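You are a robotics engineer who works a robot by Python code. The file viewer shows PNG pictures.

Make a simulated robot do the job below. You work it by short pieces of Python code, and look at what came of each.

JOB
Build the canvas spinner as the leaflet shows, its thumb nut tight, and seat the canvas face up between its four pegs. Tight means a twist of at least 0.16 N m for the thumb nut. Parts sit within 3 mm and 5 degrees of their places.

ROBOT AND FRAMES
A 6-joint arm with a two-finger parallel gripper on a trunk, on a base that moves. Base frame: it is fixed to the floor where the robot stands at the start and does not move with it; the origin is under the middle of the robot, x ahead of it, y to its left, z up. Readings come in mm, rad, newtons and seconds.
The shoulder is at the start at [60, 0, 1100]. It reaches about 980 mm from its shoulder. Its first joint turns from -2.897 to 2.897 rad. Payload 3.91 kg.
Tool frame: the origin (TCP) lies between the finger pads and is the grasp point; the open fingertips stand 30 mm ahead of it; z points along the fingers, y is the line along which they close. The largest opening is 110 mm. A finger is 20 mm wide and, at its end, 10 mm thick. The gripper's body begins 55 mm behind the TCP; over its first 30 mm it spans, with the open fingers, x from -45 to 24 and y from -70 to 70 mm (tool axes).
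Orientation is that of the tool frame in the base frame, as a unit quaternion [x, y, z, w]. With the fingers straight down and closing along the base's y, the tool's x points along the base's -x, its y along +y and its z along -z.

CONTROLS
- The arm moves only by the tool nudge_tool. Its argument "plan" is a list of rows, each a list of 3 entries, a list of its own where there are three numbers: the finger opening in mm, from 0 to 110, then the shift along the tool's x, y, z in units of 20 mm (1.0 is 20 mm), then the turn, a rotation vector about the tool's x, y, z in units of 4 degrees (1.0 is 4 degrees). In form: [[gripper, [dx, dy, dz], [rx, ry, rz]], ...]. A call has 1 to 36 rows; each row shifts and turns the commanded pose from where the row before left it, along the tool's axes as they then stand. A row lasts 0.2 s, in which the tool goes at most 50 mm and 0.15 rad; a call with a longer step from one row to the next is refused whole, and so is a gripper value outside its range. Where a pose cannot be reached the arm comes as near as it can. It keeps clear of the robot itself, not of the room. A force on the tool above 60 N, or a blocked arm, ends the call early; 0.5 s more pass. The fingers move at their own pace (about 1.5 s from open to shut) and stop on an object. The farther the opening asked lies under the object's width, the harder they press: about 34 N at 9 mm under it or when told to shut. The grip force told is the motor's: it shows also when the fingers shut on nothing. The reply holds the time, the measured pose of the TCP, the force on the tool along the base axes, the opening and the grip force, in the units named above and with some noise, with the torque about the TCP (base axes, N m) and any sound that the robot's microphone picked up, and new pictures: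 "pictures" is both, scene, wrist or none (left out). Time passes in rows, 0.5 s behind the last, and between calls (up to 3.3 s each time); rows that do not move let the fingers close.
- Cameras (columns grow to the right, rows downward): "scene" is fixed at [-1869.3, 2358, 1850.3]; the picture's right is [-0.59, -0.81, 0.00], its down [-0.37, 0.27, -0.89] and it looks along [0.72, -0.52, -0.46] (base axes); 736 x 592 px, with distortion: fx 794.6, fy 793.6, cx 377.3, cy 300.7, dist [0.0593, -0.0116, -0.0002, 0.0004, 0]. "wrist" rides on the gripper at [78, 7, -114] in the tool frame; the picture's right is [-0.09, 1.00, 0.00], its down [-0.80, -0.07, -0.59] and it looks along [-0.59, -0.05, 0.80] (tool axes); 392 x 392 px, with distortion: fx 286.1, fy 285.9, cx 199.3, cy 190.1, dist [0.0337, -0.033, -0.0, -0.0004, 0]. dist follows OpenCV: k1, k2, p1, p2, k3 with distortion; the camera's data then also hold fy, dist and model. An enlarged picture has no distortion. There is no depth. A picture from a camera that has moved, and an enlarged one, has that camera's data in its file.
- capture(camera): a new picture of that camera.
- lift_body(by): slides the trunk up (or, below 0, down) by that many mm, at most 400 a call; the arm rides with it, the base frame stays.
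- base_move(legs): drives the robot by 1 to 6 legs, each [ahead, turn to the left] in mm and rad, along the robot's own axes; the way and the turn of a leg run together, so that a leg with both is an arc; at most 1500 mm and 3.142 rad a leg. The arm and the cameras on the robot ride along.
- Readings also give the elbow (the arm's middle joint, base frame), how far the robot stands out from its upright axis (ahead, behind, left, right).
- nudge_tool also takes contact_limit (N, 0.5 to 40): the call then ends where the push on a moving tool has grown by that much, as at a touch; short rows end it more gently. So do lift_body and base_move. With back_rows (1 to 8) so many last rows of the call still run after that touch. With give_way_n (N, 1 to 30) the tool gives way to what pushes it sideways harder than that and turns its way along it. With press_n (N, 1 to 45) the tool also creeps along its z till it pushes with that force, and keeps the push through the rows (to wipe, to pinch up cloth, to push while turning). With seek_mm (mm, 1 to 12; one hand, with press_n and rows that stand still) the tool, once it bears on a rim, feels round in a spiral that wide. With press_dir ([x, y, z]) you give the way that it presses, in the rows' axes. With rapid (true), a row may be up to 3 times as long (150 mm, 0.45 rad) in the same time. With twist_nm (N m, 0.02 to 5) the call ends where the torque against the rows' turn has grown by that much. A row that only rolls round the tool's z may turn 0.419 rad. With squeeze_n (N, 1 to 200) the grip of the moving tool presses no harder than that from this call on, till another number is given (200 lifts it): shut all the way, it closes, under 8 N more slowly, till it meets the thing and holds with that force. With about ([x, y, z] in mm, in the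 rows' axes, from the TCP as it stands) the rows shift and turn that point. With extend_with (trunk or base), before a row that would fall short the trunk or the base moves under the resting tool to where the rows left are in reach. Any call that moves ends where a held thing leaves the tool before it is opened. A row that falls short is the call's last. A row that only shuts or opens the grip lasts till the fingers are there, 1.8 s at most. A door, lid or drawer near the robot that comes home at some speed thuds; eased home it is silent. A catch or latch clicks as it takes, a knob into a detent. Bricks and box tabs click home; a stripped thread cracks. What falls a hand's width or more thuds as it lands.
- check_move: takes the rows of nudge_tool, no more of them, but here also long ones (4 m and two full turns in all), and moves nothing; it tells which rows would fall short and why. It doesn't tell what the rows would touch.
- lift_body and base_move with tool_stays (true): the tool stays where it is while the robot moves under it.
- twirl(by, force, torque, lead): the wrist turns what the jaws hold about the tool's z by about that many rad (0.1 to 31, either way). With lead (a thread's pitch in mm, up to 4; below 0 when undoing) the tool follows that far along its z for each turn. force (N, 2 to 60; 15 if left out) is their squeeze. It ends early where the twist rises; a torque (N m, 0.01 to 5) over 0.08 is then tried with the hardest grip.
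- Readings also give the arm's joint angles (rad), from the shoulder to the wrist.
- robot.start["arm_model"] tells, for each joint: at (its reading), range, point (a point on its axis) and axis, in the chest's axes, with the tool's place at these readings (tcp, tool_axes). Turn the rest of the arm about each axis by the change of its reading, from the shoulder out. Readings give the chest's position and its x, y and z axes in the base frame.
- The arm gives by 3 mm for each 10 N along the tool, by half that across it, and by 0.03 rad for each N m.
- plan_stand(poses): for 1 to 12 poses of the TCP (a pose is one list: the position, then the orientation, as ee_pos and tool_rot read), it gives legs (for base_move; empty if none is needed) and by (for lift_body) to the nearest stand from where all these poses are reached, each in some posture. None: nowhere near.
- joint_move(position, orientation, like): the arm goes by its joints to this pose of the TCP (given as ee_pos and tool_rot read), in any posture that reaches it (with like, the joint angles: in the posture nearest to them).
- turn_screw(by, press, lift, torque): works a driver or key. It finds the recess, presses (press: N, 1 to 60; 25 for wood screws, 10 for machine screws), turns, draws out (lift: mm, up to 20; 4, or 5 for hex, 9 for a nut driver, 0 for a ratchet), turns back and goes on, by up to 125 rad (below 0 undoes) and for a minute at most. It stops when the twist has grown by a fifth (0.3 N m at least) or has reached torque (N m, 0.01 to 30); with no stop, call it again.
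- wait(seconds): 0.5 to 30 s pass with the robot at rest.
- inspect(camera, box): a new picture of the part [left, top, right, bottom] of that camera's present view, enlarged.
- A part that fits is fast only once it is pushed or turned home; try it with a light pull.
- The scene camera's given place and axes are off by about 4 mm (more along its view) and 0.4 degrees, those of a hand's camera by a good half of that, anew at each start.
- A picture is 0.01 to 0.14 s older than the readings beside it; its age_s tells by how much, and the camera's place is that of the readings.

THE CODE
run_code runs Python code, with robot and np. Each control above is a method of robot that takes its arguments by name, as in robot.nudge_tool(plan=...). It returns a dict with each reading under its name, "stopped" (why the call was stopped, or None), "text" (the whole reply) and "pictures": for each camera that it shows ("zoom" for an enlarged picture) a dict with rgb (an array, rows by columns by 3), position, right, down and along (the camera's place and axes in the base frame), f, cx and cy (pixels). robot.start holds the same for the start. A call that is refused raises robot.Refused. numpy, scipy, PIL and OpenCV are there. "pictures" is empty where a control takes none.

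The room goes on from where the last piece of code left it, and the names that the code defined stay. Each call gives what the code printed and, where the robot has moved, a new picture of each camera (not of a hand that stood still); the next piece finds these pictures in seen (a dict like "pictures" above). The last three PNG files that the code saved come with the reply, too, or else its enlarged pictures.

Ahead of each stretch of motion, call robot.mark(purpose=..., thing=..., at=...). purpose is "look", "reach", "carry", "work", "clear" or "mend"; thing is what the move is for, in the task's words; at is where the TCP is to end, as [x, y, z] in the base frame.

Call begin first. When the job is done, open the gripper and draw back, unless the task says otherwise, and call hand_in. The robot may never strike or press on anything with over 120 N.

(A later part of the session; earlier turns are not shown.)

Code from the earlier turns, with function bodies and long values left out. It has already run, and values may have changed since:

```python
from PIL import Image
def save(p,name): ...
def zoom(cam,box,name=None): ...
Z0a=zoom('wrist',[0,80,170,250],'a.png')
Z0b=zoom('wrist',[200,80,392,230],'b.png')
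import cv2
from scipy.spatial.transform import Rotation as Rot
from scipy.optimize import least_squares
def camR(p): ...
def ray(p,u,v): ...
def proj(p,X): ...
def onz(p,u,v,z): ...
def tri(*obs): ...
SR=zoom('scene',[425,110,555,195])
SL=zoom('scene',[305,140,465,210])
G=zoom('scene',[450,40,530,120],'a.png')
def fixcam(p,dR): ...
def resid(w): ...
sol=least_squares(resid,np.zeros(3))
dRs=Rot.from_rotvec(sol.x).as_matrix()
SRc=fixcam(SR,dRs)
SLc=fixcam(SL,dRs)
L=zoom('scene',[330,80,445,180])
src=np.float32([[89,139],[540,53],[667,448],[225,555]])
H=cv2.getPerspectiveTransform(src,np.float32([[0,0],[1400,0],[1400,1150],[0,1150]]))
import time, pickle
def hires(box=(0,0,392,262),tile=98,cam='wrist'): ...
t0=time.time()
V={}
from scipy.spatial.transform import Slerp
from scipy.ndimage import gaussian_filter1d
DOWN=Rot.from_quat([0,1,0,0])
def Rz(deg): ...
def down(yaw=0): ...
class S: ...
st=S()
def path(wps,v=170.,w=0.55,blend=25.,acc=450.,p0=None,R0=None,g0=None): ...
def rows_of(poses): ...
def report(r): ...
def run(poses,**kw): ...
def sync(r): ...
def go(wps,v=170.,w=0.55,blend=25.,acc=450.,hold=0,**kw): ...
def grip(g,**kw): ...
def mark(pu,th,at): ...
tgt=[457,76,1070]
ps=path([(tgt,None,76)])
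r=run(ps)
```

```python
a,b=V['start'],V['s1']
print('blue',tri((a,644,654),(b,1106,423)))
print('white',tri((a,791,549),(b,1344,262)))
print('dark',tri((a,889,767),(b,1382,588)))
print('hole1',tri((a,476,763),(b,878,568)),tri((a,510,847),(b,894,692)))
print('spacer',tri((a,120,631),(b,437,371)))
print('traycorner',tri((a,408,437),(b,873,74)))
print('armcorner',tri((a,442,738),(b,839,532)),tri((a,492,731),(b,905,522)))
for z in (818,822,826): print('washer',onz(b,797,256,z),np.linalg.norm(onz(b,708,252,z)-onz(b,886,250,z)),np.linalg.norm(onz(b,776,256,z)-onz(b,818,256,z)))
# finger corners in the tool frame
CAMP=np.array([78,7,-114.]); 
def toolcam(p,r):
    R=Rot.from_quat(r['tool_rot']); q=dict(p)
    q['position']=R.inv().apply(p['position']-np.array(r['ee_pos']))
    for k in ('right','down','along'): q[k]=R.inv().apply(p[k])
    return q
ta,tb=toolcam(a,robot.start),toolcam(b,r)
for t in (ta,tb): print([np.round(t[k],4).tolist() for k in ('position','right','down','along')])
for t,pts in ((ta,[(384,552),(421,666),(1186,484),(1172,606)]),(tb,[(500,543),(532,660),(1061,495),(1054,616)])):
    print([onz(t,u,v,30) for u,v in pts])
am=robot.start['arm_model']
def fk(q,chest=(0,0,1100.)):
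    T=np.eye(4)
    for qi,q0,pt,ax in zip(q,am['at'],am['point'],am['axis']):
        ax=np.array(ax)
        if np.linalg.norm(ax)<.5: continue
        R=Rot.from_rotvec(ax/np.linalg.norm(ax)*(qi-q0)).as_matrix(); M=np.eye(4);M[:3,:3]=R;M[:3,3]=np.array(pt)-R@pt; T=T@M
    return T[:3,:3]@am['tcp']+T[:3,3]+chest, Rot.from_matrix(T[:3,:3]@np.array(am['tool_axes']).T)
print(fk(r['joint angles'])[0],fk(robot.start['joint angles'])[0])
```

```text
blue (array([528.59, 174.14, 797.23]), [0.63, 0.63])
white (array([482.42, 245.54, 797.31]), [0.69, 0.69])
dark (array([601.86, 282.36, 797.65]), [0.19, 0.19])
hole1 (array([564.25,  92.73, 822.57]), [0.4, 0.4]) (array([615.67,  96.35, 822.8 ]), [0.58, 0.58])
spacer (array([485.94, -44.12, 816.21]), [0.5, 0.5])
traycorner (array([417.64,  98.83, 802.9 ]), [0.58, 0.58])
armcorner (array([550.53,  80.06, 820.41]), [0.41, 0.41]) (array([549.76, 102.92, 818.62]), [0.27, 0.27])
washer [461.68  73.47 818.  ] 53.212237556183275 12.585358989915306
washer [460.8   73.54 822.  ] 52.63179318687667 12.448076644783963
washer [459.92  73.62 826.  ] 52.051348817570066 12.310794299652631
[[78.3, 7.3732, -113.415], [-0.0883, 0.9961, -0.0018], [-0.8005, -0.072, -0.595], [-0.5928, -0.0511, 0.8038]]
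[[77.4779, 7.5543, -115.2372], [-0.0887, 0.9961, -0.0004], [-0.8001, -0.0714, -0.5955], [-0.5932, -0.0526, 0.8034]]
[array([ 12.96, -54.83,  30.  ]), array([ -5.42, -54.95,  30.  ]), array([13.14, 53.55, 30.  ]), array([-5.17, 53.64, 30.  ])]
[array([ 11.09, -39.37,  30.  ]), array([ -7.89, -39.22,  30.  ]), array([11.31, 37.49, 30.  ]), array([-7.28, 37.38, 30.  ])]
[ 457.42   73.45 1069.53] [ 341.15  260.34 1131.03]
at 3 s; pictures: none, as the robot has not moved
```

```python
print(b['position'],b['spread'],r['pictures'].keys(), seen['wrist']['position'])
for i in range(4):
    c=robot.capture(camera='wrist'); p=c['pictures']['wrist']; print(c['text'][:300],p['position'],np.round(p['right'],4).tolist(),np.round(p['along'],4).tolist(),p['age_s'])
print(np.round(a['right'],4).tolist(),np.round(a['down'],4).tolist(),np.round(a['along'],4).tolist())
print(robot.start['text'])
```

```text
[ 380.8   80.3 1184.7] [0. 0. 0.] dict_keys([]) [ 380.8   80.3 1184.7]
taken [ 380.8   80.3 1184.7] [0.0867, 0.9963, -0.0001] [0.5885, -0.0514, -0.8069] 0.021
taken [ 380.8   80.3 1184.7] [0.0867, 0.9963, -0.0001] [0.5885, -0.0514, -0.8069] 0.021
taken [ 380.8   80.3 1184.7] [0.0867, 0.9963, -0.0001] [0.5885, -0.0514, -0.8069] 0.021
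taken [ 380.8   80.3 1184.7] [0.0867, 0.9963, -0.0001] [0.5885, -0.0514, -0.8069] 0.021
[0.0883, 0.9961, -0.0002] [0.8005, -0.0708, 0.5951] [0.5928, -0.0527, -0.8037]
t: 0.0
ee_pos: [341.8, 259.3, 1131.8]
tool_rot: [0.0, 1.0, -0.001, 0.0]
contact_force: [-0.3, 0.6, 0.1]
wrist_torque: [-0.01, 0.01, -0.04]
width: 110.1
grasp_force: 0.0
joint angles: [-0.747, 0.028, 0.0, 2.098, 0.0, 1.016, 0.747]
elbow: [97.8, 35.3, 1497.1]
trunk travel left (down, up): [-525.0, 85.0]
robot x, y, heading: [3.1, -0.9, 0.002]
stands out: [399.0, 260.0, 330.0, 263.0]
chest position: [0.4, 0.8, 1099.7]
chest axes: [[1.0, 0.0, 0.0], [0.0, 1.0, 0.0], [0.0, 0.0, 1.0]]
at 3 s; pictures: none, as the robot has not moved
```

```python
Rc0=camR(a); XR=DOWN.inv().as_matrix()@Rc0; XP=DOWN.inv().apply(a['position']-np.array([341.4,260.3,1131.3]))
def tcp_of(p):
    R=camR(p)@XR.T; return p['position']-R@XP, Rot.from_matrix(R)
def now(pr=True):
    p=robot.capture(camera='wrist')['pictures']['wrist']; P,R=tcp_of(p)
    if pr: print('tcp',P,'err',P-st.p,'rot err',np.degrees((R*st.R.inv()).as_rotvec()))
    return P,R
print(XP); now()
def tcam(p):
    q=dict(p); q['position']=XP; q['right'],q['down'],q['along']=XR.T; return q
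for t,pts in ((tcam(a),[(384,552),(421,666),(1186,484),(1172,606)]),(tcam(b),[(500,543),(532,660),(1061,495),(1054,616)])):
    print([onz(t,u,v,30) for u,v in pts])
mark('reach','washer',[460.5,74,845])
go([([460,75,885],None,70)]); now()
V['w1']=hires(); save(V['w1'],'a.png')
```

```text
[  77.9    6.6 -113.9]
tcp [ 458.09   73.88 1070.38] err [ 1.09 -2.12  0.38] rot err [0.03 0.31 0.09]
[array([ 12.28, -56.16,  30.  ]), array([ -6.18, -56.28,  30.  ]), array([12.57, 52.61, 30.  ]), array([-5.8, 52.7, 30. ])]
[array([ 12.2 , -39.94,  30.  ]), array([ -6.6 , -39.78,  30.  ]), array([12.47, 36.2 , 30.  ]), array([-5.95, 36.1 , 30.  ])]
t 5.0 stop: None | pos [460.7, 74.2, 883.9] err [ 0.7 -0.8 -1.1] rot err [ 0.   -0.11  0.11] | F [0.3, 0.3, -0.9] T [-0.05, 0.0, -0.04] | w 69.8 gf 0.1 | q [-0.185, 0.546, 0.0, 2.234, 0.003, 0.361, 0.182]
    {"joints allow a turn about the tool's z of": [2.793, -3.142]}
tcp [460.3   74.64 884.81] err [ 0.3  -0.36 -0.19] rot err [0.12 0.06 0.08]
at 5 s; pictures: scene, wrist, a.png
```

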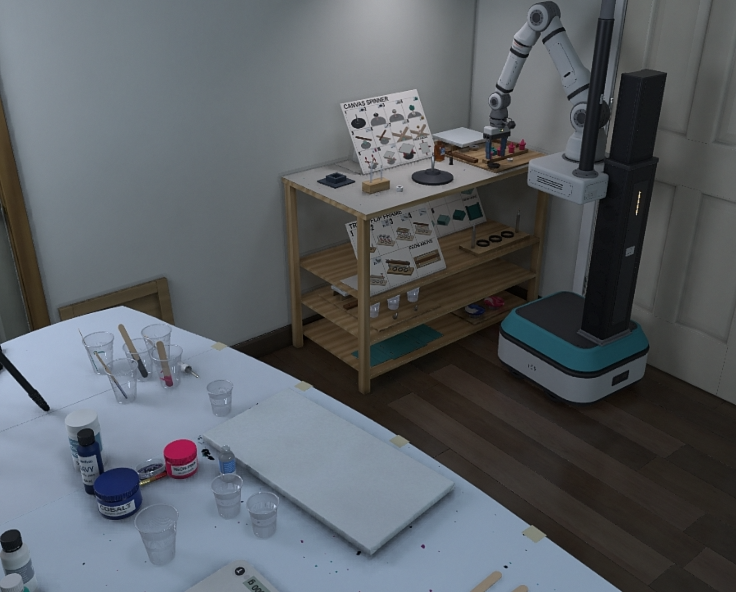

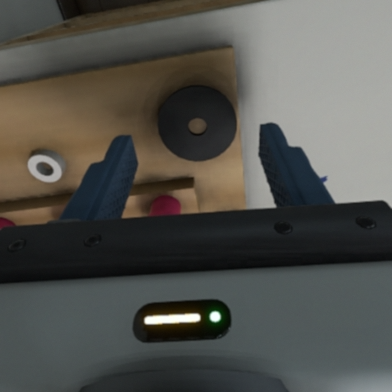

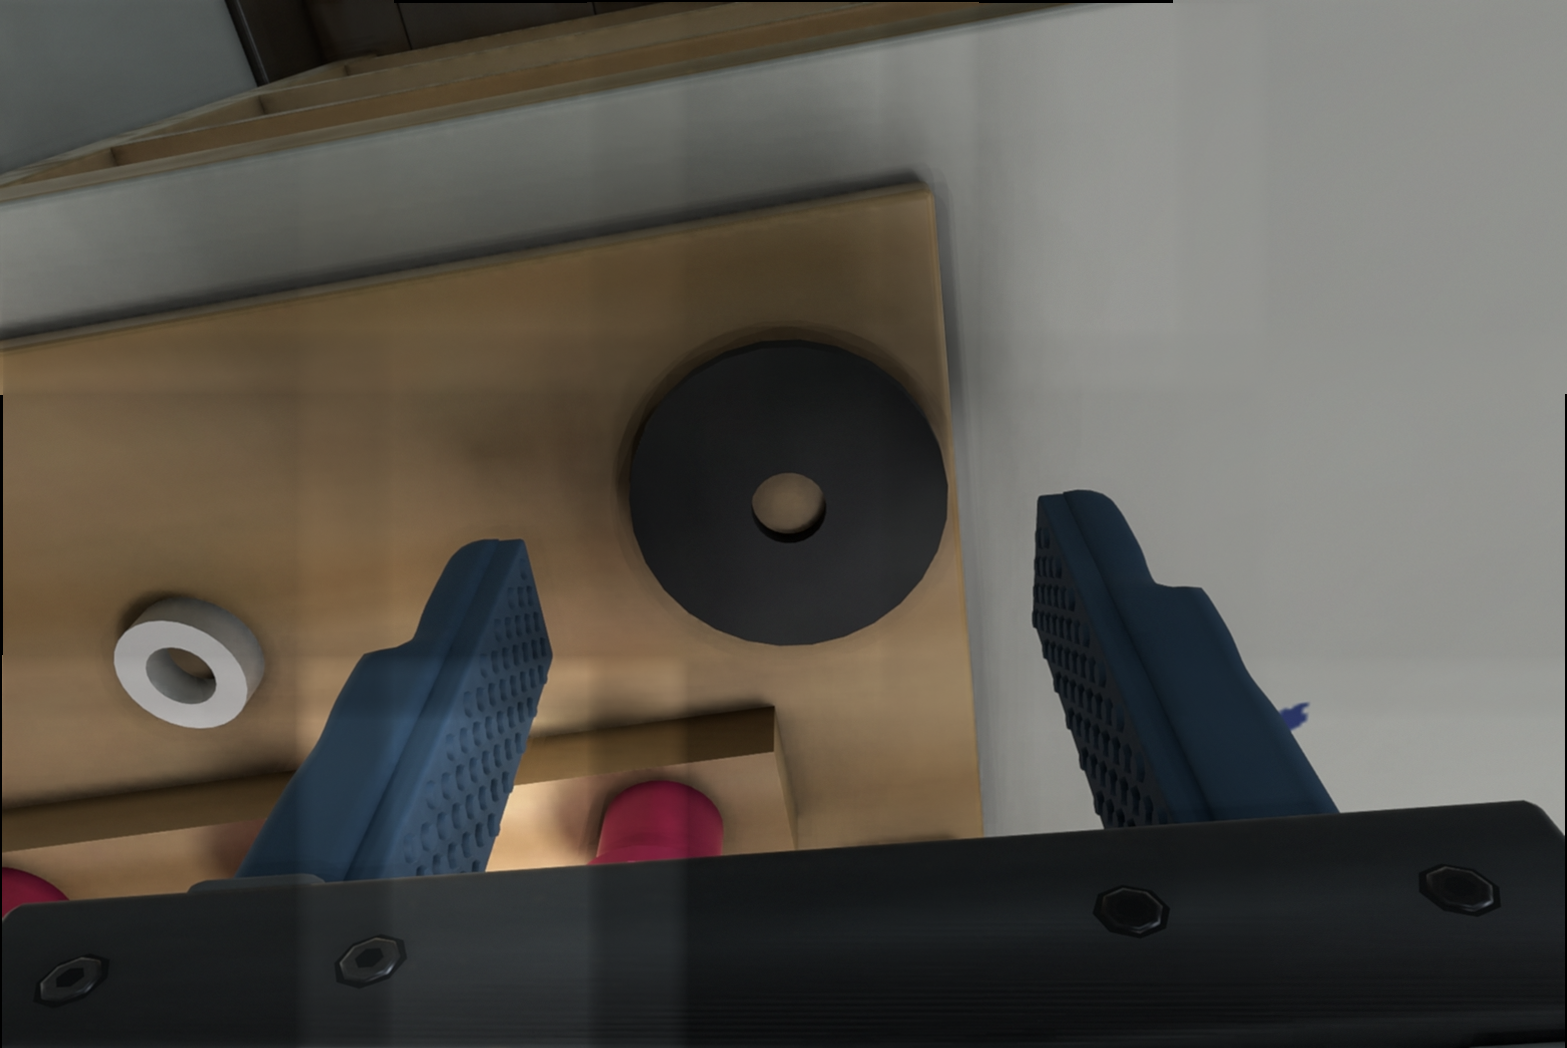

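```python
from scipy.ndimage import map_coordinates, gaussian_filter
c=V['w1']
cal=S(); cal.d=np.zeros(6)
def C(p,d=None):
    d=cal.d if d is None else d
    P,R=tcp_of(p); R=R.as_matrix(); q=dict(p)
    q['position']=P+R@(XP+d[:3]); M=R@Rot.from_rotvec(d[3:]/1000).as_matrix()@XR; q['right'],q['down'],q['along']=M.T; return q
def TC(p,d=None):
    d=cal.d if d is None else d
    q=dict(p); q['position']=XP+d[:3]; q['right'],q['down'],q['along']=(Rot.from_rotvec(d[3:]/1000).as_matrix()@XR).T; return q
PTS={'blue':[('start',644,654),('s1',1106,423)],'white':[('start',791,549),('s1',1344,262)],'dark':[('start',889,767),('s1',1382,588)],
 'h1':[('start',476,763),('s1',878,568)],'h2':[('start',510,847),('s1',894,692)],
 'spacer':[('start',120,631),('s1',437,371),('w1',181,676)],'tray':[('start',408,437),('s1',873,74),('w1',929,192)],
 'rackb':[('s1',787,404),('w1',774,707)],'rackt':[('s1',788,418),('w1',774,751)],'wash':[('s1',797,257),('w1',789,508)]}
FING=[(110,[(384,552),(421,666),(1186,484),(1172,606)]),(76,[(500,543),(532,660),(1061,495),(1054,616)]),(70,[(523,540),(552,657),(1038,497),(1033,619)])]
def ba(prior=(2,2,2,3,3,3),pr=True):
    names=list(PTS); X0=np.array([tri(*[(C(V[v]),u,w) for v,u,w in PTS[n]])[0] for n in names])
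    def res(x):
        d=x[:6]; hw,zt,dw=x[6:9]; X=x[9:].reshape(-1,3); out=[d/np.array(prior),[(hw-9.5)/1,(zt-30)/.7,dw/.5]]
        cams={v:C(V[v],d) for v in V if any(v==o[0] for n in names for o in PTS[n])}
        for n,Xi in zip(names,X):
            for v,u,w in PTS[n]: out.append((proj(cams[v],Xi)[0]-[u,w])/1.5)
        t=TC(V['start'],d)
        for wd,pts in FING:
            h=wd/2+dw; out.append((proj(t,[[hw,-h,zt],[-hw,-h,zt],[hw,h,zt],[-hw,h,zt]])-np.array(pts)).ravel()/3)
        return np.concatenate(out)
    s=least_squares(res,np.r_[cal.d,9.5,30,0,X0.ravel()],loss='soft_l1')
    cov=np.linalg.inv(s.jac.T@s.jac)
    if pr: print('d',s.x[:9],'sd',np.sqrt(np.diag(cov))[:9],'rms',np.sqrt(np.mean(s.fun**2)))
    cal.d=s.x[:6]; cal.res=s.fun; return dict(zip(names,s.x[9:].reshape(-1,3)))
P3=ba()
for k,v in P3.items(): print(k,v)
print(cal.res)
```

```text
d [-1.45  1.8  -1.3   0.42 -4.78 -1.73  9.42 30.14  0.31] sd [0.74 0.3  1.42 1.31 1.53 1.58 0.18 0.7  0.39] rms 0.4613580464358639
blue [531.95 176.11 799.86]
white [485.78 247.4  799.56]
dark [605.02 284.42 800.27]
h1 [567.45  94.84 825.49]
h2 [618.93  98.55 825.87]
spacer [489.9  -42.08 817.76]
tray [421.31 100.55 805.01]
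rackb [513.68  67.54 807.04]
rackt [512.35  67.93 823.99]
wash [465.16  74.96 819.66]
[-0.73  0.9  -0.65  0.14 -1.59 -0.58 -0.08  0.2   0.61  0.18  0.37 -0.13 -0.27  0.26  0.53 -0.19 -0.37 -0.15 -0.42  0.11  0.31 -0.02 -0.04  0.01
  0.03  0.1   0.23 -0.07 -0.18  1.31 -0.28  0.1  -0.01 -0.44  0.12  0.32  0.54 -0.61  0.    0.17 -0.19 -0.5  -0.01  0.28  0.01 -0.84 -0.02  0.41
  0.01 -0.65 -0.01  0.32  0.01 -0.69 -0.42 -0.29 -0.19  0.62  0.62  0.18  0.99  0.67 -0.64  0.15 -1.   -0.3   0.38 -0.17  0.63  0.11 -0.22  0.13
 -0.5  -0.1   0.31 -0.12  0.15]
at 5 s; pictures: none, as the robot has not moved
```

```python
mark('reach','washer',[465.2,75,844])
go([([465,75.2,860],None,64),([465,75.2,844],None,60)],v=80,blend=10); now()
grip(0,squeeze_n=20); now()
V['w2']=hires(); save(V['w2'],'a.png')
```

```text
t 6.3 stop: None | pos [466.5, 75.9, 843.2] err [ 1.5  0.7 -0.8] rot err [-0.11  0.    0.11] | F [0.3, 0.3, 0.8] T [0.01, 0.02, -0.05] | w 60.4 gf 0.0 | q [-0.183, 0.656, 0.0, 2.206, 0.003, 0.281, 0.18]
    {"joints allow a turn about the tool's z of": [2.793, -3.142]}
tcp [466.07  77.23 843.56] err [ 1.07  2.03 -0.44] rot err [0.11 0.17 0.09]
t 7.0 stop: None | pos [465.6, 75.1, 843.2] err [ 0.6 -0.1 -0.8] rot err [-0.11  0.    0.11] | F [0.5, 0.9, 0.5] T [0.02, 0.02, 0.02] | w 53.0 gf 19.2 | q [-0.183, 0.656, 0.0, 2.208, 0.003, 0.279, 0.178]
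    {'mean force': [-0.11, -0.31, 0.1], "joints allow a turn about the tool's z of": [2.793, -3.142]}
tcp [465.47  75.34 843.76] err [ 0.47  0.14 -0.24] rot err [0.04 0.17 0.13]
at 7 s; pictures: scene, wrist, a.png
```

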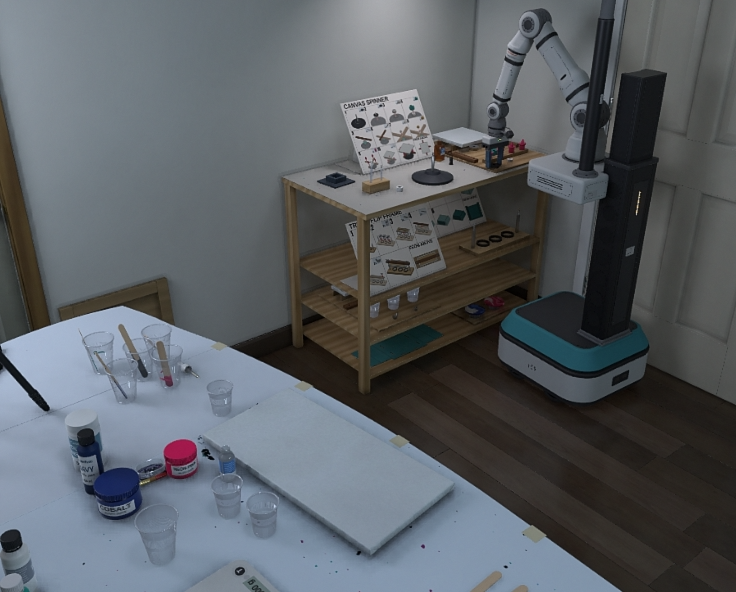

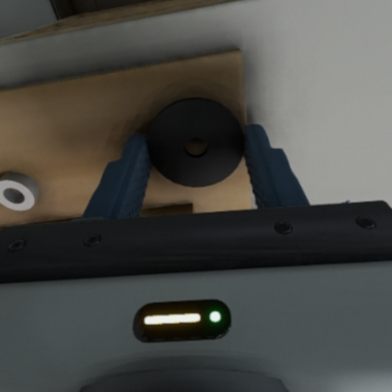

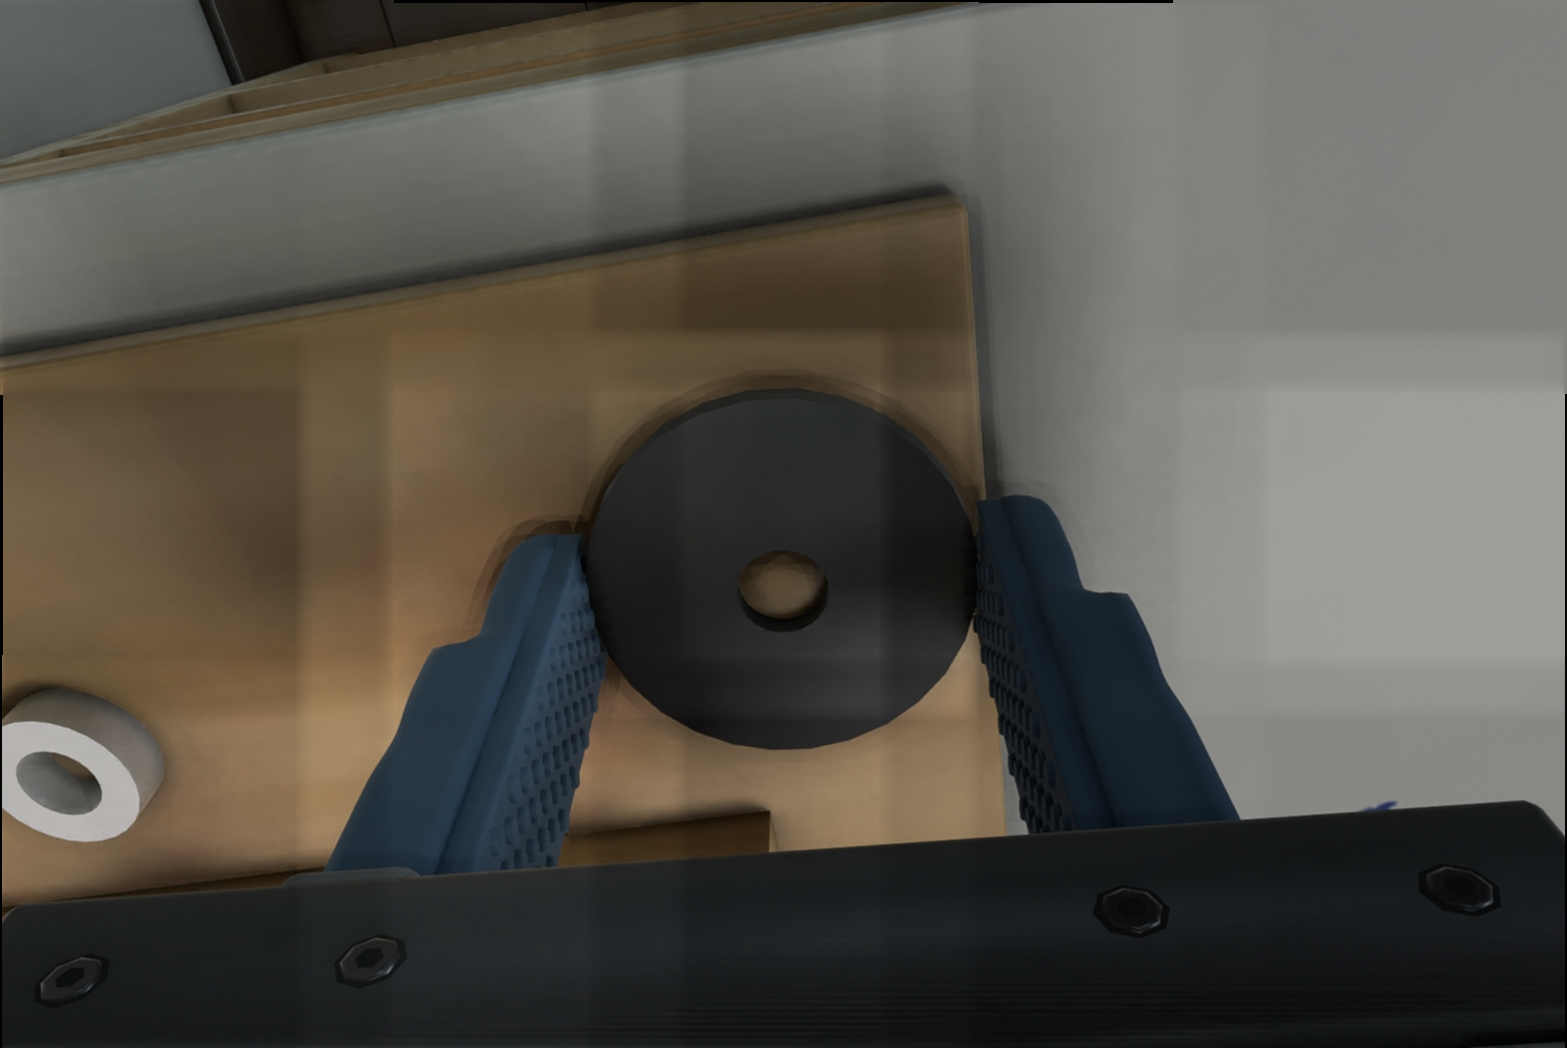

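```python
SRc=fixcam(SR,dRs)
print(tri((SRc,46,293),(C(V['start']),1102,746)), onz(C(V['start']),1102,746,908), onz(C(V['start']),1064,640,833))
mark('carry','washer',[521,359,862])
go([([465,75,900],None,0),([515,320,1020],None,0),([521,359,1020],None,0)],blend=50,hold=1); now()
V['w3']=hires(); V['w3']['r']=st.last; save(V['w3'],'a.png')
```

```text
(array([520.6 , 359.02, 910.01]), [1.65, 1.65]) [520.32 358.51 908.  ] [520.26 358.64 833.  ]
t 10.1 stop: None | pos [521.5, 360.3, 1018.2] err [ 0.5  1.3 -1.8] rot err [-0.11  0.    0.11] | F [-0.5, 1.0, 0.3] T [0.01, 0.0, 0.01] | w 52.9 gf 18.7 | q [-0.663, 0.613, 0.0, 1.573, 0.002, 0.958, 0.661]
    {"joints allow a turn about the tool's z of": [2.269, -3.665]}
tcp [ 520.76  360.34 1018.82] err [-0.24  1.34 -1.18] rot err [0.08 0.12 0.07]
at 10 s; pictures: scene, wrist, a.png
```

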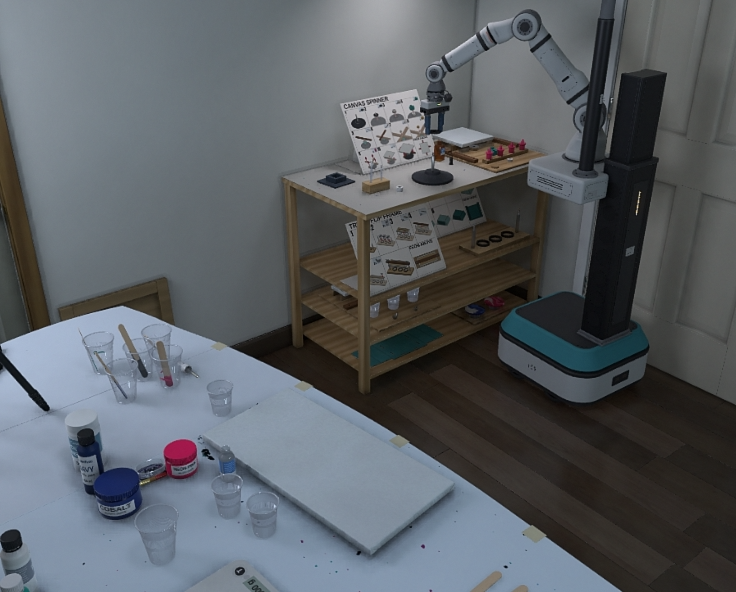

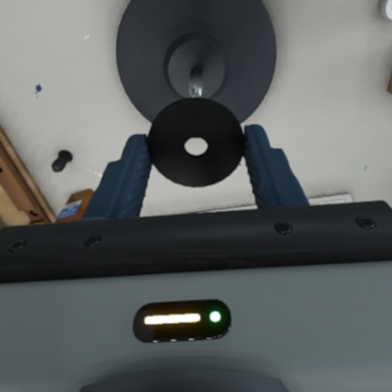

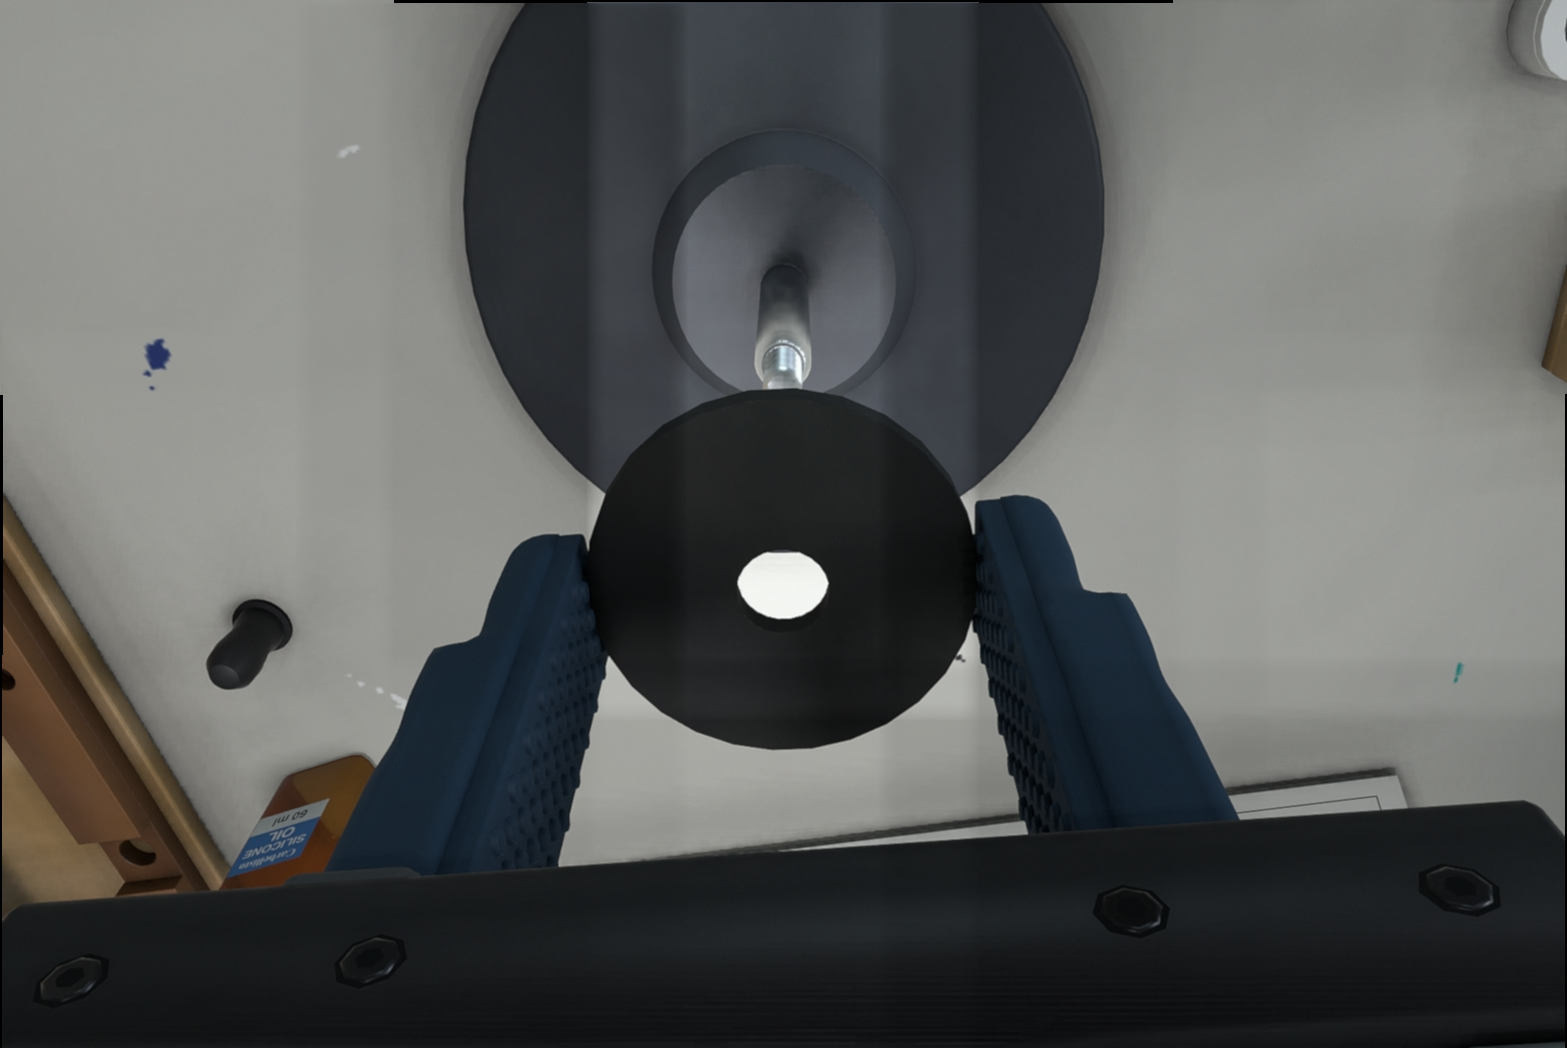

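```python
def hires(box=(0,0,392,262),tile=98,cam='wrist'):
    l,t,r,b=box; ps=[]
    nx=max(1,int(np.ceil((r-l-10)/(tile-10)))); ny=max(1,int(np.ceil((b-t-10)/(tile-10))))
    xs=np.linspace(l,r-tile,nx) if nx>1 else [l]; ys=np.linspace(t,b-tile,ny) if ny>1 else [t]
    for y in ys:
        for x in xs:
            x=int(round(x));y=int(round(y))
            ps.append(robot.inspect(camera=cam,box=[x,y,x+tile,y+tile])['pictures']['zoom'])
    F=float(np.mean([p['f'] for p in ps]))
    x0=min(-p['cx']/p['f'] for p in ps)*F; x1=max((p['rgb'].shape[1]-p['cx'])/p['f'] for p in ps)*F
    y0=min(-p['cy']/p['f'] for p in ps)*F; y1=max((p['rgb'].shape[0]-p['cy'])/p['f'] for p in ps)*F
    Wd,Hh=int(x1-x0),int(y1-y0); ims=[];wms=[]
    for p in ps:
        s=F/p['f']; M=np.array([[s,0,-x0-s*p['cx']],[0,s,-y0-s*p['cy']]])
        h,w_=p['rgb'].shape[:2]
        wy=np.minimum(np.arange(h)+1,h-np.arange(h)).clip(0,30); wx=np.minimum(np.arange(w_)+1,w_-np.arange(w_)).clip(0,30)
        wms.append(cv2.warpAffine(np.outer(wy,wx).astype(np.float32),M,(Wd,Hh)))
        ims.append(cv2.warpAffine(p['rgb'].astype(np.float32),M,(Wd,Hh),flags=cv2.INTER_CUBIC,borderMode=cv2.BORDER_REPLICATE))
    n=len(ps); A=[np.ones(n)*.1];B=[0.]
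    for i in range(n):
        for j in range(i):
            m=(wms[i]>60)&(wms[j]>60)
            if m.sum()>300:
                gi,gj=ims[i][m].mean(1),ims[j][m].mean(1); k=(gi<225)&(gj<225)&(gi>15)&(gj>15)
                if k.sum()>100:
                    e=np.zeros(n);e[i]=1;e[j]=-1;A.append(e);B.append(np.log(gj[k].sum()/gi[k].sum()))
    g=np.exp(np.linalg.lstsq(np.array(A),np.array(B),rcond=None)[0])
    acc=sum(im*gg*wm[...,None] for im,gg,wm in zip(ims,g,wms)); wt=sum(wms)
    out={k:np.mean([p[k] for p in ps],0) for k in ('position','right','down','along')}
    out.update(rgb=(acc/np.maximum(wt,1e-6)[...,None]).clip(0,255).astype(np.uint8),f=F,cx=-x0,cy=-y0,r=st.last,cmd=(st.p.copy(),st.R))
    return out
V['w3']=hires()
def circ(Cc,r,ang,ax=None):
    ang=np.radians(ang); e=np.stack([np.cos(ang),np.sin(ang),0*ang],1)
    if ax is not None: e=ax.apply(e)
    return np.array(Cc)+r*e
def edges(p,pts3,dpts3,rng=10,sign=0,thr=1.0,sig=1.3):
    """search along the image normal of a curve; dpts3 are points a little outward"""
    g=np.log(p['rgb'].astype(np.float32)+12); g=np.stack([gaussian_filter(g[...,k],sig) for k in range(3)],-1)
    uv=proj(p,pts3); tg=np.gradient(uv,axis=0); n=np.stack([tg[:,1],-tg[:,0]],1); n/=np.linalg.norm(n,axis=1)[:,None]
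    n*=np.sign(((proj(p,dpts3)-uv)*n).sum(1))[:,None]
    ts=np.arange(-rng,rng+.01,.25); out=[]
    for u,nn in zip(uv,n):
        xy=u+ts[:,None]*nn
        if xy.min()<4 or xy[:,0].max()>g.shape[1]-5 or xy[:,1].max()>g.shape[0]-5: continue
        v=np.stack([map_coordinates(np.exp(g[...,k]) if False else g[...,k],[xy[:,1],xy[:,0]],order=1) for k in range(3)],1)
        v=np.exp(v); d=gaussian_filter1d(v,3,axis=0,order=1)*4
        s=np.linalg.norm(d,axis=1)/1.73 if sign==0 else sign*d.mean(1)
        i=int(np.argmax(s))
        if s[i]>thr and 1<i<len(ts)-2: out.append(xy[i])
    return np.array(out).reshape(-1,2)
def cedges(p,Cc,r,arcs,step=3,**kw):
    out=[]
    for a0,a1 in arcs:
        an=np.arange(a0,a1+.01,step); out.append(edges(p,circ(Cc,r,an),circ(Cc,r+1,an),**kw))
    return np.concatenate(out)
def plane_pts(p,uv,z):
    d=np.c_[(uv[:,0]-p['cx'])/p['f'],(uv[:,1]-p['cy'])/p['f'],np.ones(len(uv))]@camR(p).T
    return p['position']+d*((z-p['position'][2])/d[:,2])[:,None]
def fitc(p,uv,z=None,r=None,x0=None):
    """circle in a level plane: z known gives (x,y,r); r known gives (x,y,z)"""
    if z is not None:
        Q=plane_pts(p,uv,z)[:,:2]; c0=Q.mean(0) if x0 is None else np.array(x0[:2])
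        f=lambda x:np.linalg.norm(Q-x[:2],axis=1)-(x[2] if r is None else r)
        s=least_squares(f,np.r_[c0,np.linalg.norm(Q-c0,axis=1).mean()],loss='soft_l1',f_scale=.1)
    else:
        f=lambda x:np.linalg.norm(plane_pts(p,uv,x[2])[:,:2]-x[:2],axis=1)-r
        s=least_squares(f,np.array(x0,float),loss='soft_l1',f_scale=.1)
    return s.x,round(float(np.median(abs(s.fun))),3),len(uv)
def show(p,name,pts=(),curves=(),box=None,gamma=0.7,scale=1):
    im=(255*(p['rgb']/255.)**gamma).astype(np.uint8)
    l,t,r,b=box if box else (0,0,im.shape[1],im.shape[0])
    im=cv2.resize(im[t:b,l:r],None,fx=scale,fy=scale,interpolation=cv2.INTER_CUBIC).copy()
    T=lambda uv:((np.array(uv)-[l,t]+.5)*scale-.5)
    for cu in curves: cv2.polylines(im,[np.int32(T(proj(p,cu))*16)],False,(0,255,0),1,cv2.LINE_AA,4)
    for P_ in pts:
        for u in T(np.reshape(P_,(-1,2))): cv2.circle(im,(int(u[0]*16),int(u[1]*16)),24,(255,0,0),-1,cv2.LINE_AA,4)
    Image.fromarray(im).save(name)
FULL=np.arange(0,361,3.)
# base profile from the scene camera
Zs=fixcam(zoom('scene',[408,148,458,188],'c.png'),dRs)
ca,cw=C(V['start']),C(V['w3'])
print([onz(cw,u,v,810) for u,v in [(464,205),(1104,205)]],[onz(cw,u,v,833) for u,v in [(672,280),(897,280)]],[onz(cw,u,v,823) for u,v in [(652,268),(916,268)]])
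c0=[520.3,358.5]
cur=[circ(c0+[810],80,FULL),circ(c0+[833],26.5,FULL),circ(c0+[823],32,FULL),circ(c0+[833],6,FULL)]
show(ca,'a.png',curves=cur,box=(840,390,1260,790),scale=2);show(cw,'b.png',curves=cur,box=(440,0,1130,520),scale=1.5)
```

```text
[array([499.07, 277.85, 810.  ]), array([513.25, 442.96, 810.  ])] [array([516.47, 331.55, 833.  ]), array([521.28, 387.48, 833.  ])] [array([515.53, 325.66, 823.  ]), array([521.32, 393.06, 823.  ])]
at 10 s; pictures: c.png, a.png, b.png
```

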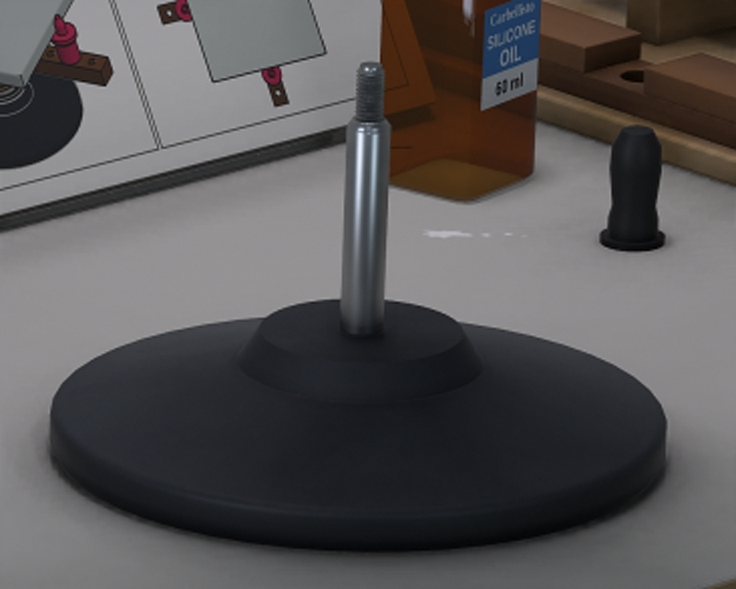

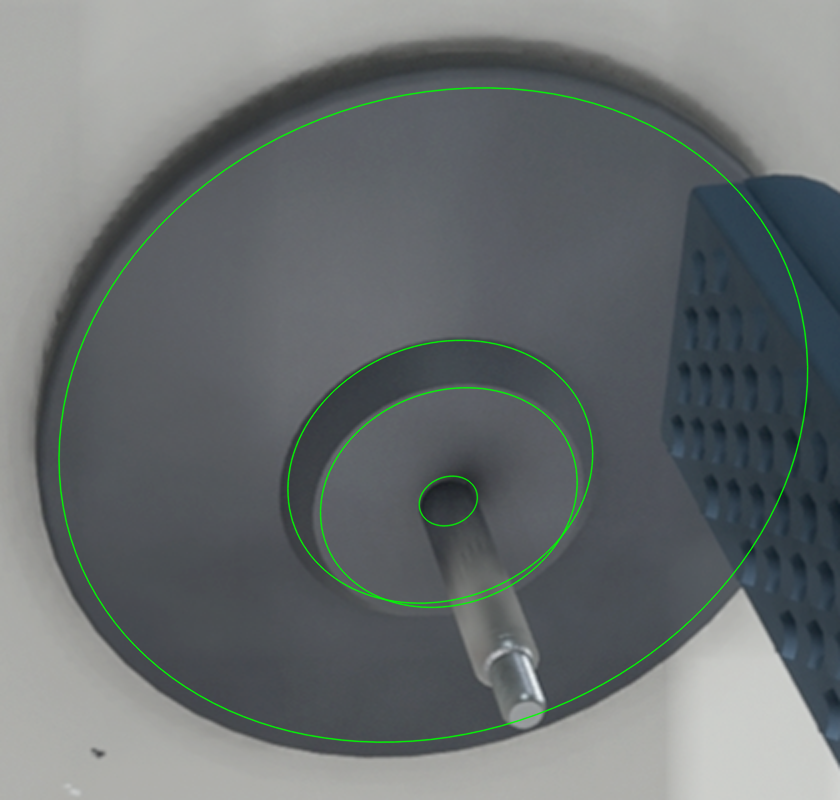

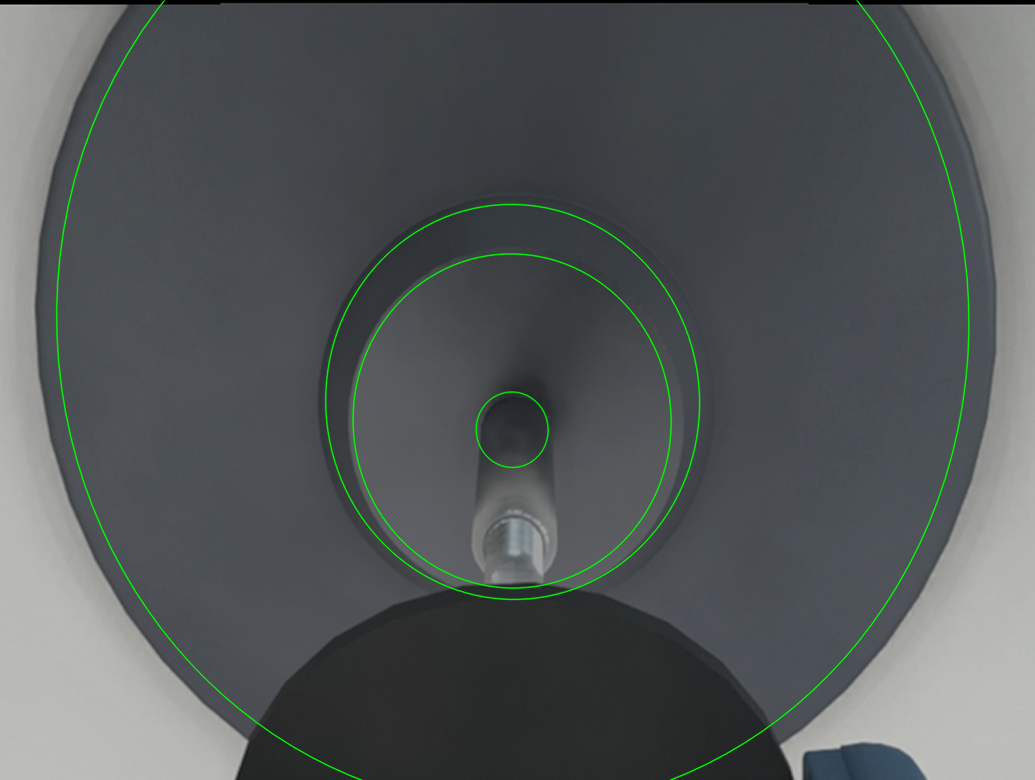

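```python
PTS['blue'].append(('w3',157,355)); PTS['white'].append(('w3',348,151)); PTS['tray'].append(('w2',962,205)); PTS['rackb'].append(('w2',769,811)); PTS['spacer'].append(('w2',59,783))
FING.append((53,[(580,534),(607,654),(979,502),(976,622)]))
CIR={}  # name: (axis key, r, z, {view: uv})
c0=[520.5,359]
CIR['disc']=['sp',85,809,{'start':cedges(ca,c0+[809],85,[(-45,50)],rng=8),'w3':cedges(cw,c0+[809],84,[(-85,-38),(38,85)],rng=8)}]
CIR['bosst']=['sp',28,833,{'start':cedges(ca,c0+[833],28,[(150,290)],rng=5,sign=-1,thr=.5),'w3':cedges(cw,c0+[833],28,[(200,310)],rng=6,sign=-1,thr=.5)}]
CIR['bossb']=['sp',34,823,{'start':cedges(ca,c0+[823],34,[(150,280)],rng=5,sign=1,thr=.4),'w3':cedges(cw,c0+[823],34,[(200,300)],rng=5,sign=1,thr=.4)}]
PTS['tip']=[('start',1102,747)]
AX={'sp':np.array(c0)}; POSE={}
def CC(v,e=None,d=None):
    q=C(V[v],d); e=POSE.get(v,np.zeros(6)) if e is None else e
    q['position']=q['position']+e[:3]; return fixcam(q,Rot.from_rotvec(e[3:]/1000).as_matrix())
def ba2(pr=True):
    names=[n for n in PTS if len(PTS[n])>1]; X0=np.array([tri(*[(C(V[v]),u,w) for v,u,w in PTS[n]])[0] for n in names])
    views=sorted({o[0] for n in names for o in PTS[n]}|{v for c_ in CIR.values() for v in c_[3]}); cn=list(CIR); an=list(AX)
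    def unpack(x):
        i=9; E=x[i:i+6*len(views)].reshape(-1,6); i+=E.size; A=x[i:i+2*len(an)].reshape(-1,2); i+=A.size; K=x[i:i+2*len(cn)].reshape(-1,2); i+=K.size
        return x[:6],x[6:9],E,A,K,x[i:].reshape(-1,3)
    def res(x):
        d,(hw,zt,dw),E,A,K,X=unpack(x); out=[d/np.array((2,2,2,3,3,3)),[(hw-9.5)/1,(zt-30)/.7,dw/.5],(E/[.6,.6,.6,1,1,1]).ravel()]
        cams={v:CC(v,e,d) for v,e in zip(views,E)}
        for n,Xi in zip(names,X):
            for v,u,w in PTS[n]: out.append((proj(cams[v],Xi)[0]-[u,w])/1.0)
        for n,(r_,z_) in zip(cn,K):
            for v,uv in CIR[n][3].items():
                out.append((np.linalg.norm(plane_pts(cams[v],uv,z_)[:,:2]-A[an.index(CIR[n][0])],axis=1)-r_)/.3)
        t=TC(V['start'],d)
        for wd,pts in FING:
            h=wd/2+dw; out.append((proj(t,[[hw,-h,zt],[-hw,-h,zt],[hw,h,zt],[-hw,h,zt]])-np.array(pts)).ravel()/3)
        return np.concatenate(out)
    s=least_squares(res,np.r_[cal.d,9.5,30,0,np.zeros(6*len(views)),np.ravel([AX[k] for k in an]),np.ravel([CIR[n][1:3] for n in cn]),X0.ravel()],loss='soft_l1')
    sd=np.sqrt(np.diag(np.linalg.inv(s.jac.T@s.jac)))
    d,f_,E,A,K,X=unpack(s.x); cal.d=d
    for v,e in zip(views,E): POSE[v]=e
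    for k,a_ in zip(an,A): AX[k]=a_
    for n,k in zip(cn,K): CIR[n][1:3]=list(k)
    if pr: print('d',d,f_,'sd',sd[:6],'rms',np.sqrt(np.mean(s.fun**2))); print({v:POSE[v] for v in views}); print(AX,{n:np.array(CIR[n][1:3]) for n in cn})
    return dict(zip(names,X))
P3=ba2(); print(P3)
ca,cw=CC('start'),CC('w3')
print('tip',[onz(ca,1102,747,z) for z in (908,910,912)])
t=TC(V['w3'])
uo=cedges(t,[0,0,24],26,[(120,240)],rng=8); uh=cedges(t,[0,0,28],6.3,[(110,250)],rng=8,sign=-1); ut=cedges(t,[0,0,24],6.3,[(-70,70)],rng=8,sign=-1)
for z in (23,24,25): print(z,fitc(t,uo,z=z),fitc(t,ut,z=z),fitc(t,uh,z=z+4))
show(t,'a.png',pts=[uo,uh,ut],box=(560,370,1000,770),scale=2)
show(cw,'b.png',pts=[c_[3]['w3'] for c_ in CIR.values()],curves=[circ(list(AX['sp'])+[z],r_,FULL) for r_,z in ((6,893),(4,894),(6,834))],box=(440,0,1130,520),scale=1.5)
```

```text
d [-1.23  1.35 -2.5  -3.3  -2.57 -1.04] [ 9.5  30.2   0.68] sd [0.82 0.34 1.59 1.67 2.32 1.79] rms 0.27258766788656036
{'s1': array([-0.09, -0.32, -0.05, -0.27,  0.09,  0.24]), 'start': array([ 0.24,  0.14,  0.05,  0.27, -0.16,  0.23]), 'w1': array([-0.61,  0.54, -0.17,  0.17,  0.28,  0.28]), 'w2': array([ 0.02, -0.25,  0.23, -0.08, -0.07, -0.42]), 'w3': array([ 0.31, -0.03, -0.05, -0.04, -0.29,  0.05])}
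{'sp': array([520.38, 359.71])} {'disc': array([ 84.49, 810.1 ]), 'bosst': array([ 27.94, 833.89]), 'bossb': array([ 33.96, 824.88])}
{'blue': array([531.57, 177.1 , 799.15]), 'white': array([485.07, 248.63, 799.5 ]), 'dark': array([604.93, 285.79, 799.85]), 'h1': array([567.71,  95.33, 823.65]), 'h2': array([619.53,  99.03, 823.9 ]), 'spacer': array([489.31, -42.07, 816.74]), 'tray': array([420.31, 101.48, 804.33]), 'rackb': array([512.83,  68.13, 806.96]), 'rackt': array([511.49,  68.54, 824.06]), 'wash': array([464.26,  75.61, 819.59])}
tip [array([520.96, 359.76, 908.  ]), array([519.45, 359.22, 910.  ]), array([517.95, 358.69, 912.  ])]
23 (array([ 2.03, -0.  , 26.64]), 0.044, 41) (array([1.39, 0.05, 6.53]), 0.063, 47) (array([1.36, 0.03, 5.9 ]), 0.033, 47)
24 (array([ 1.5 , -0.06, 26.83]), 0.045, 41) (array([ 0.84, -0.01,  6.57]), 0.063, 47) (array([ 0.84, -0.03,  5.95]), 0.033, 47)
25 (array([ 0.96, -0.12, 27.02]), 0.045, 41) (array([ 0.3 , -0.07,  6.62]), 0.063, 47) (array([ 0.31, -0.08,  5.99]), 0.034, 47)
at 10 s; pictures: a.png, b.png
```

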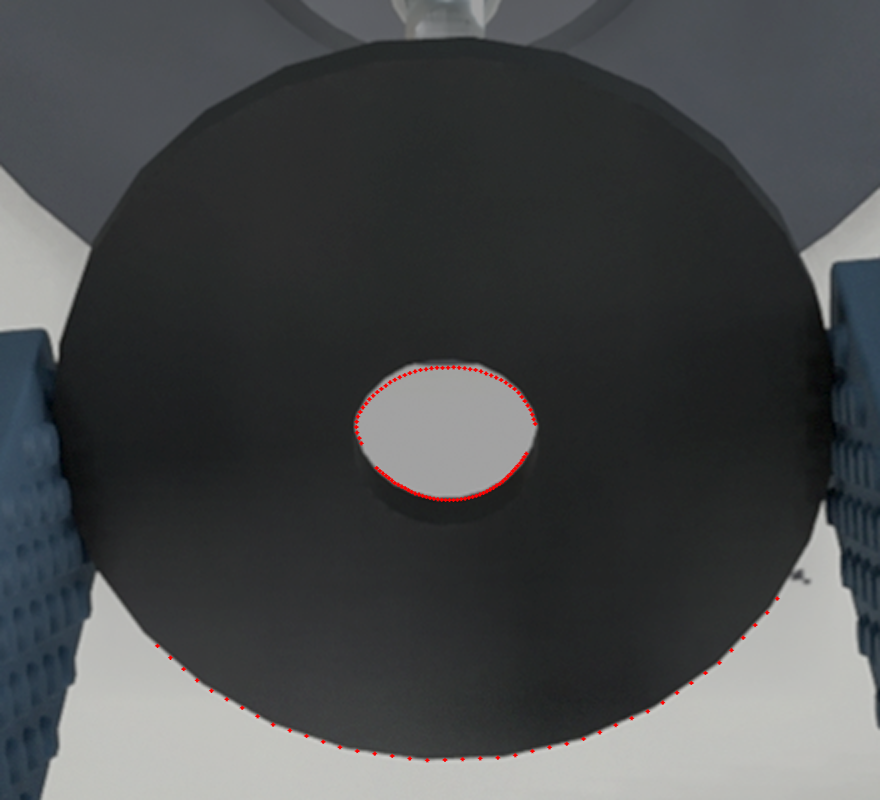

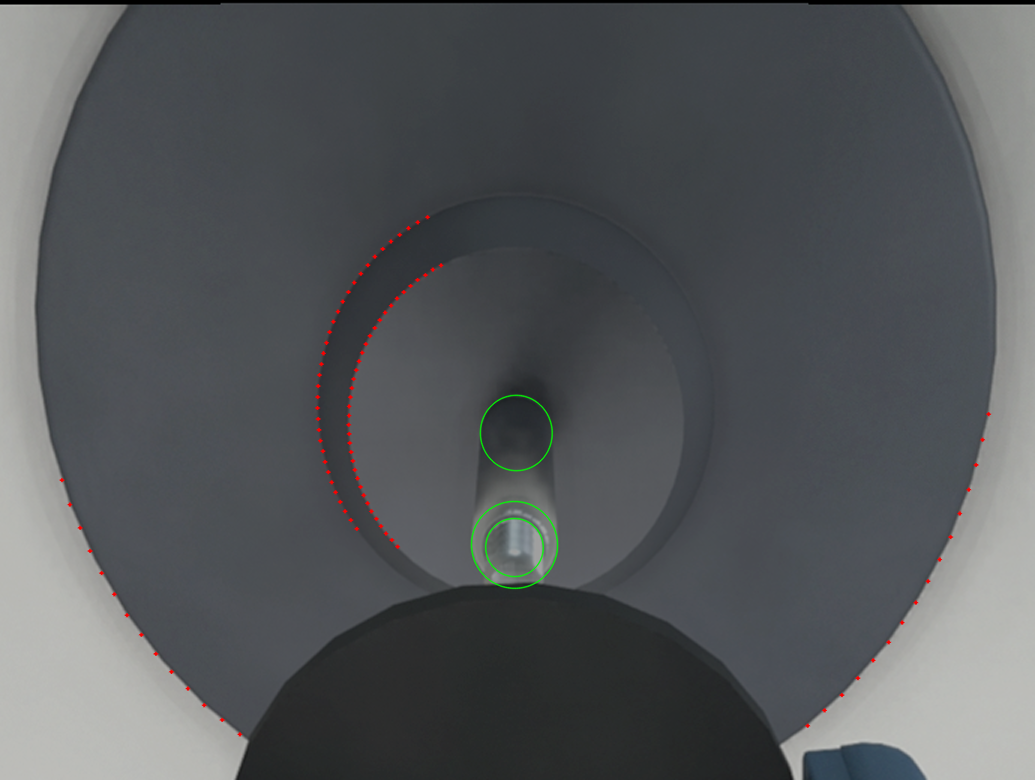

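```python
mark('carry','washer',[521.4,359.7,865])
go([([521.4,359.2,940],None,0)],v=110,hold=1); now()
V['w4']=hires(); p=CC('w4'); sp=list(AX['sp'])
show(p,'a.png',curves=[circ(sp+[z],r_,FULL) for r_,z in ((84.5,810),(28,834),(34,824.9),(3,909))],box=(300,0,1300,800))
```

```text
t 11.6 stop: None | pos [522.8, 360.3, 939.2] err [ 1.4  1.1 -0.8] rot err [-0.11  0.    0.11] | F [-0.1, 0.4, -0.3] T [0.0, -0.01, -0.02] | w 52.9 gf 18.4 | q [-0.661, 0.728, 0.0, 1.609, 0.002, 0.805, 0.658]
    {"joints allow a turn about the tool's z of": [2.269, -3.665]}
tcp [523.17 360.01 938.25] err [ 1.77  0.81 -1.75] rot err [-0.01  0.12  0.03]
at 12 s; pictures: scene, wrist, a.png
```

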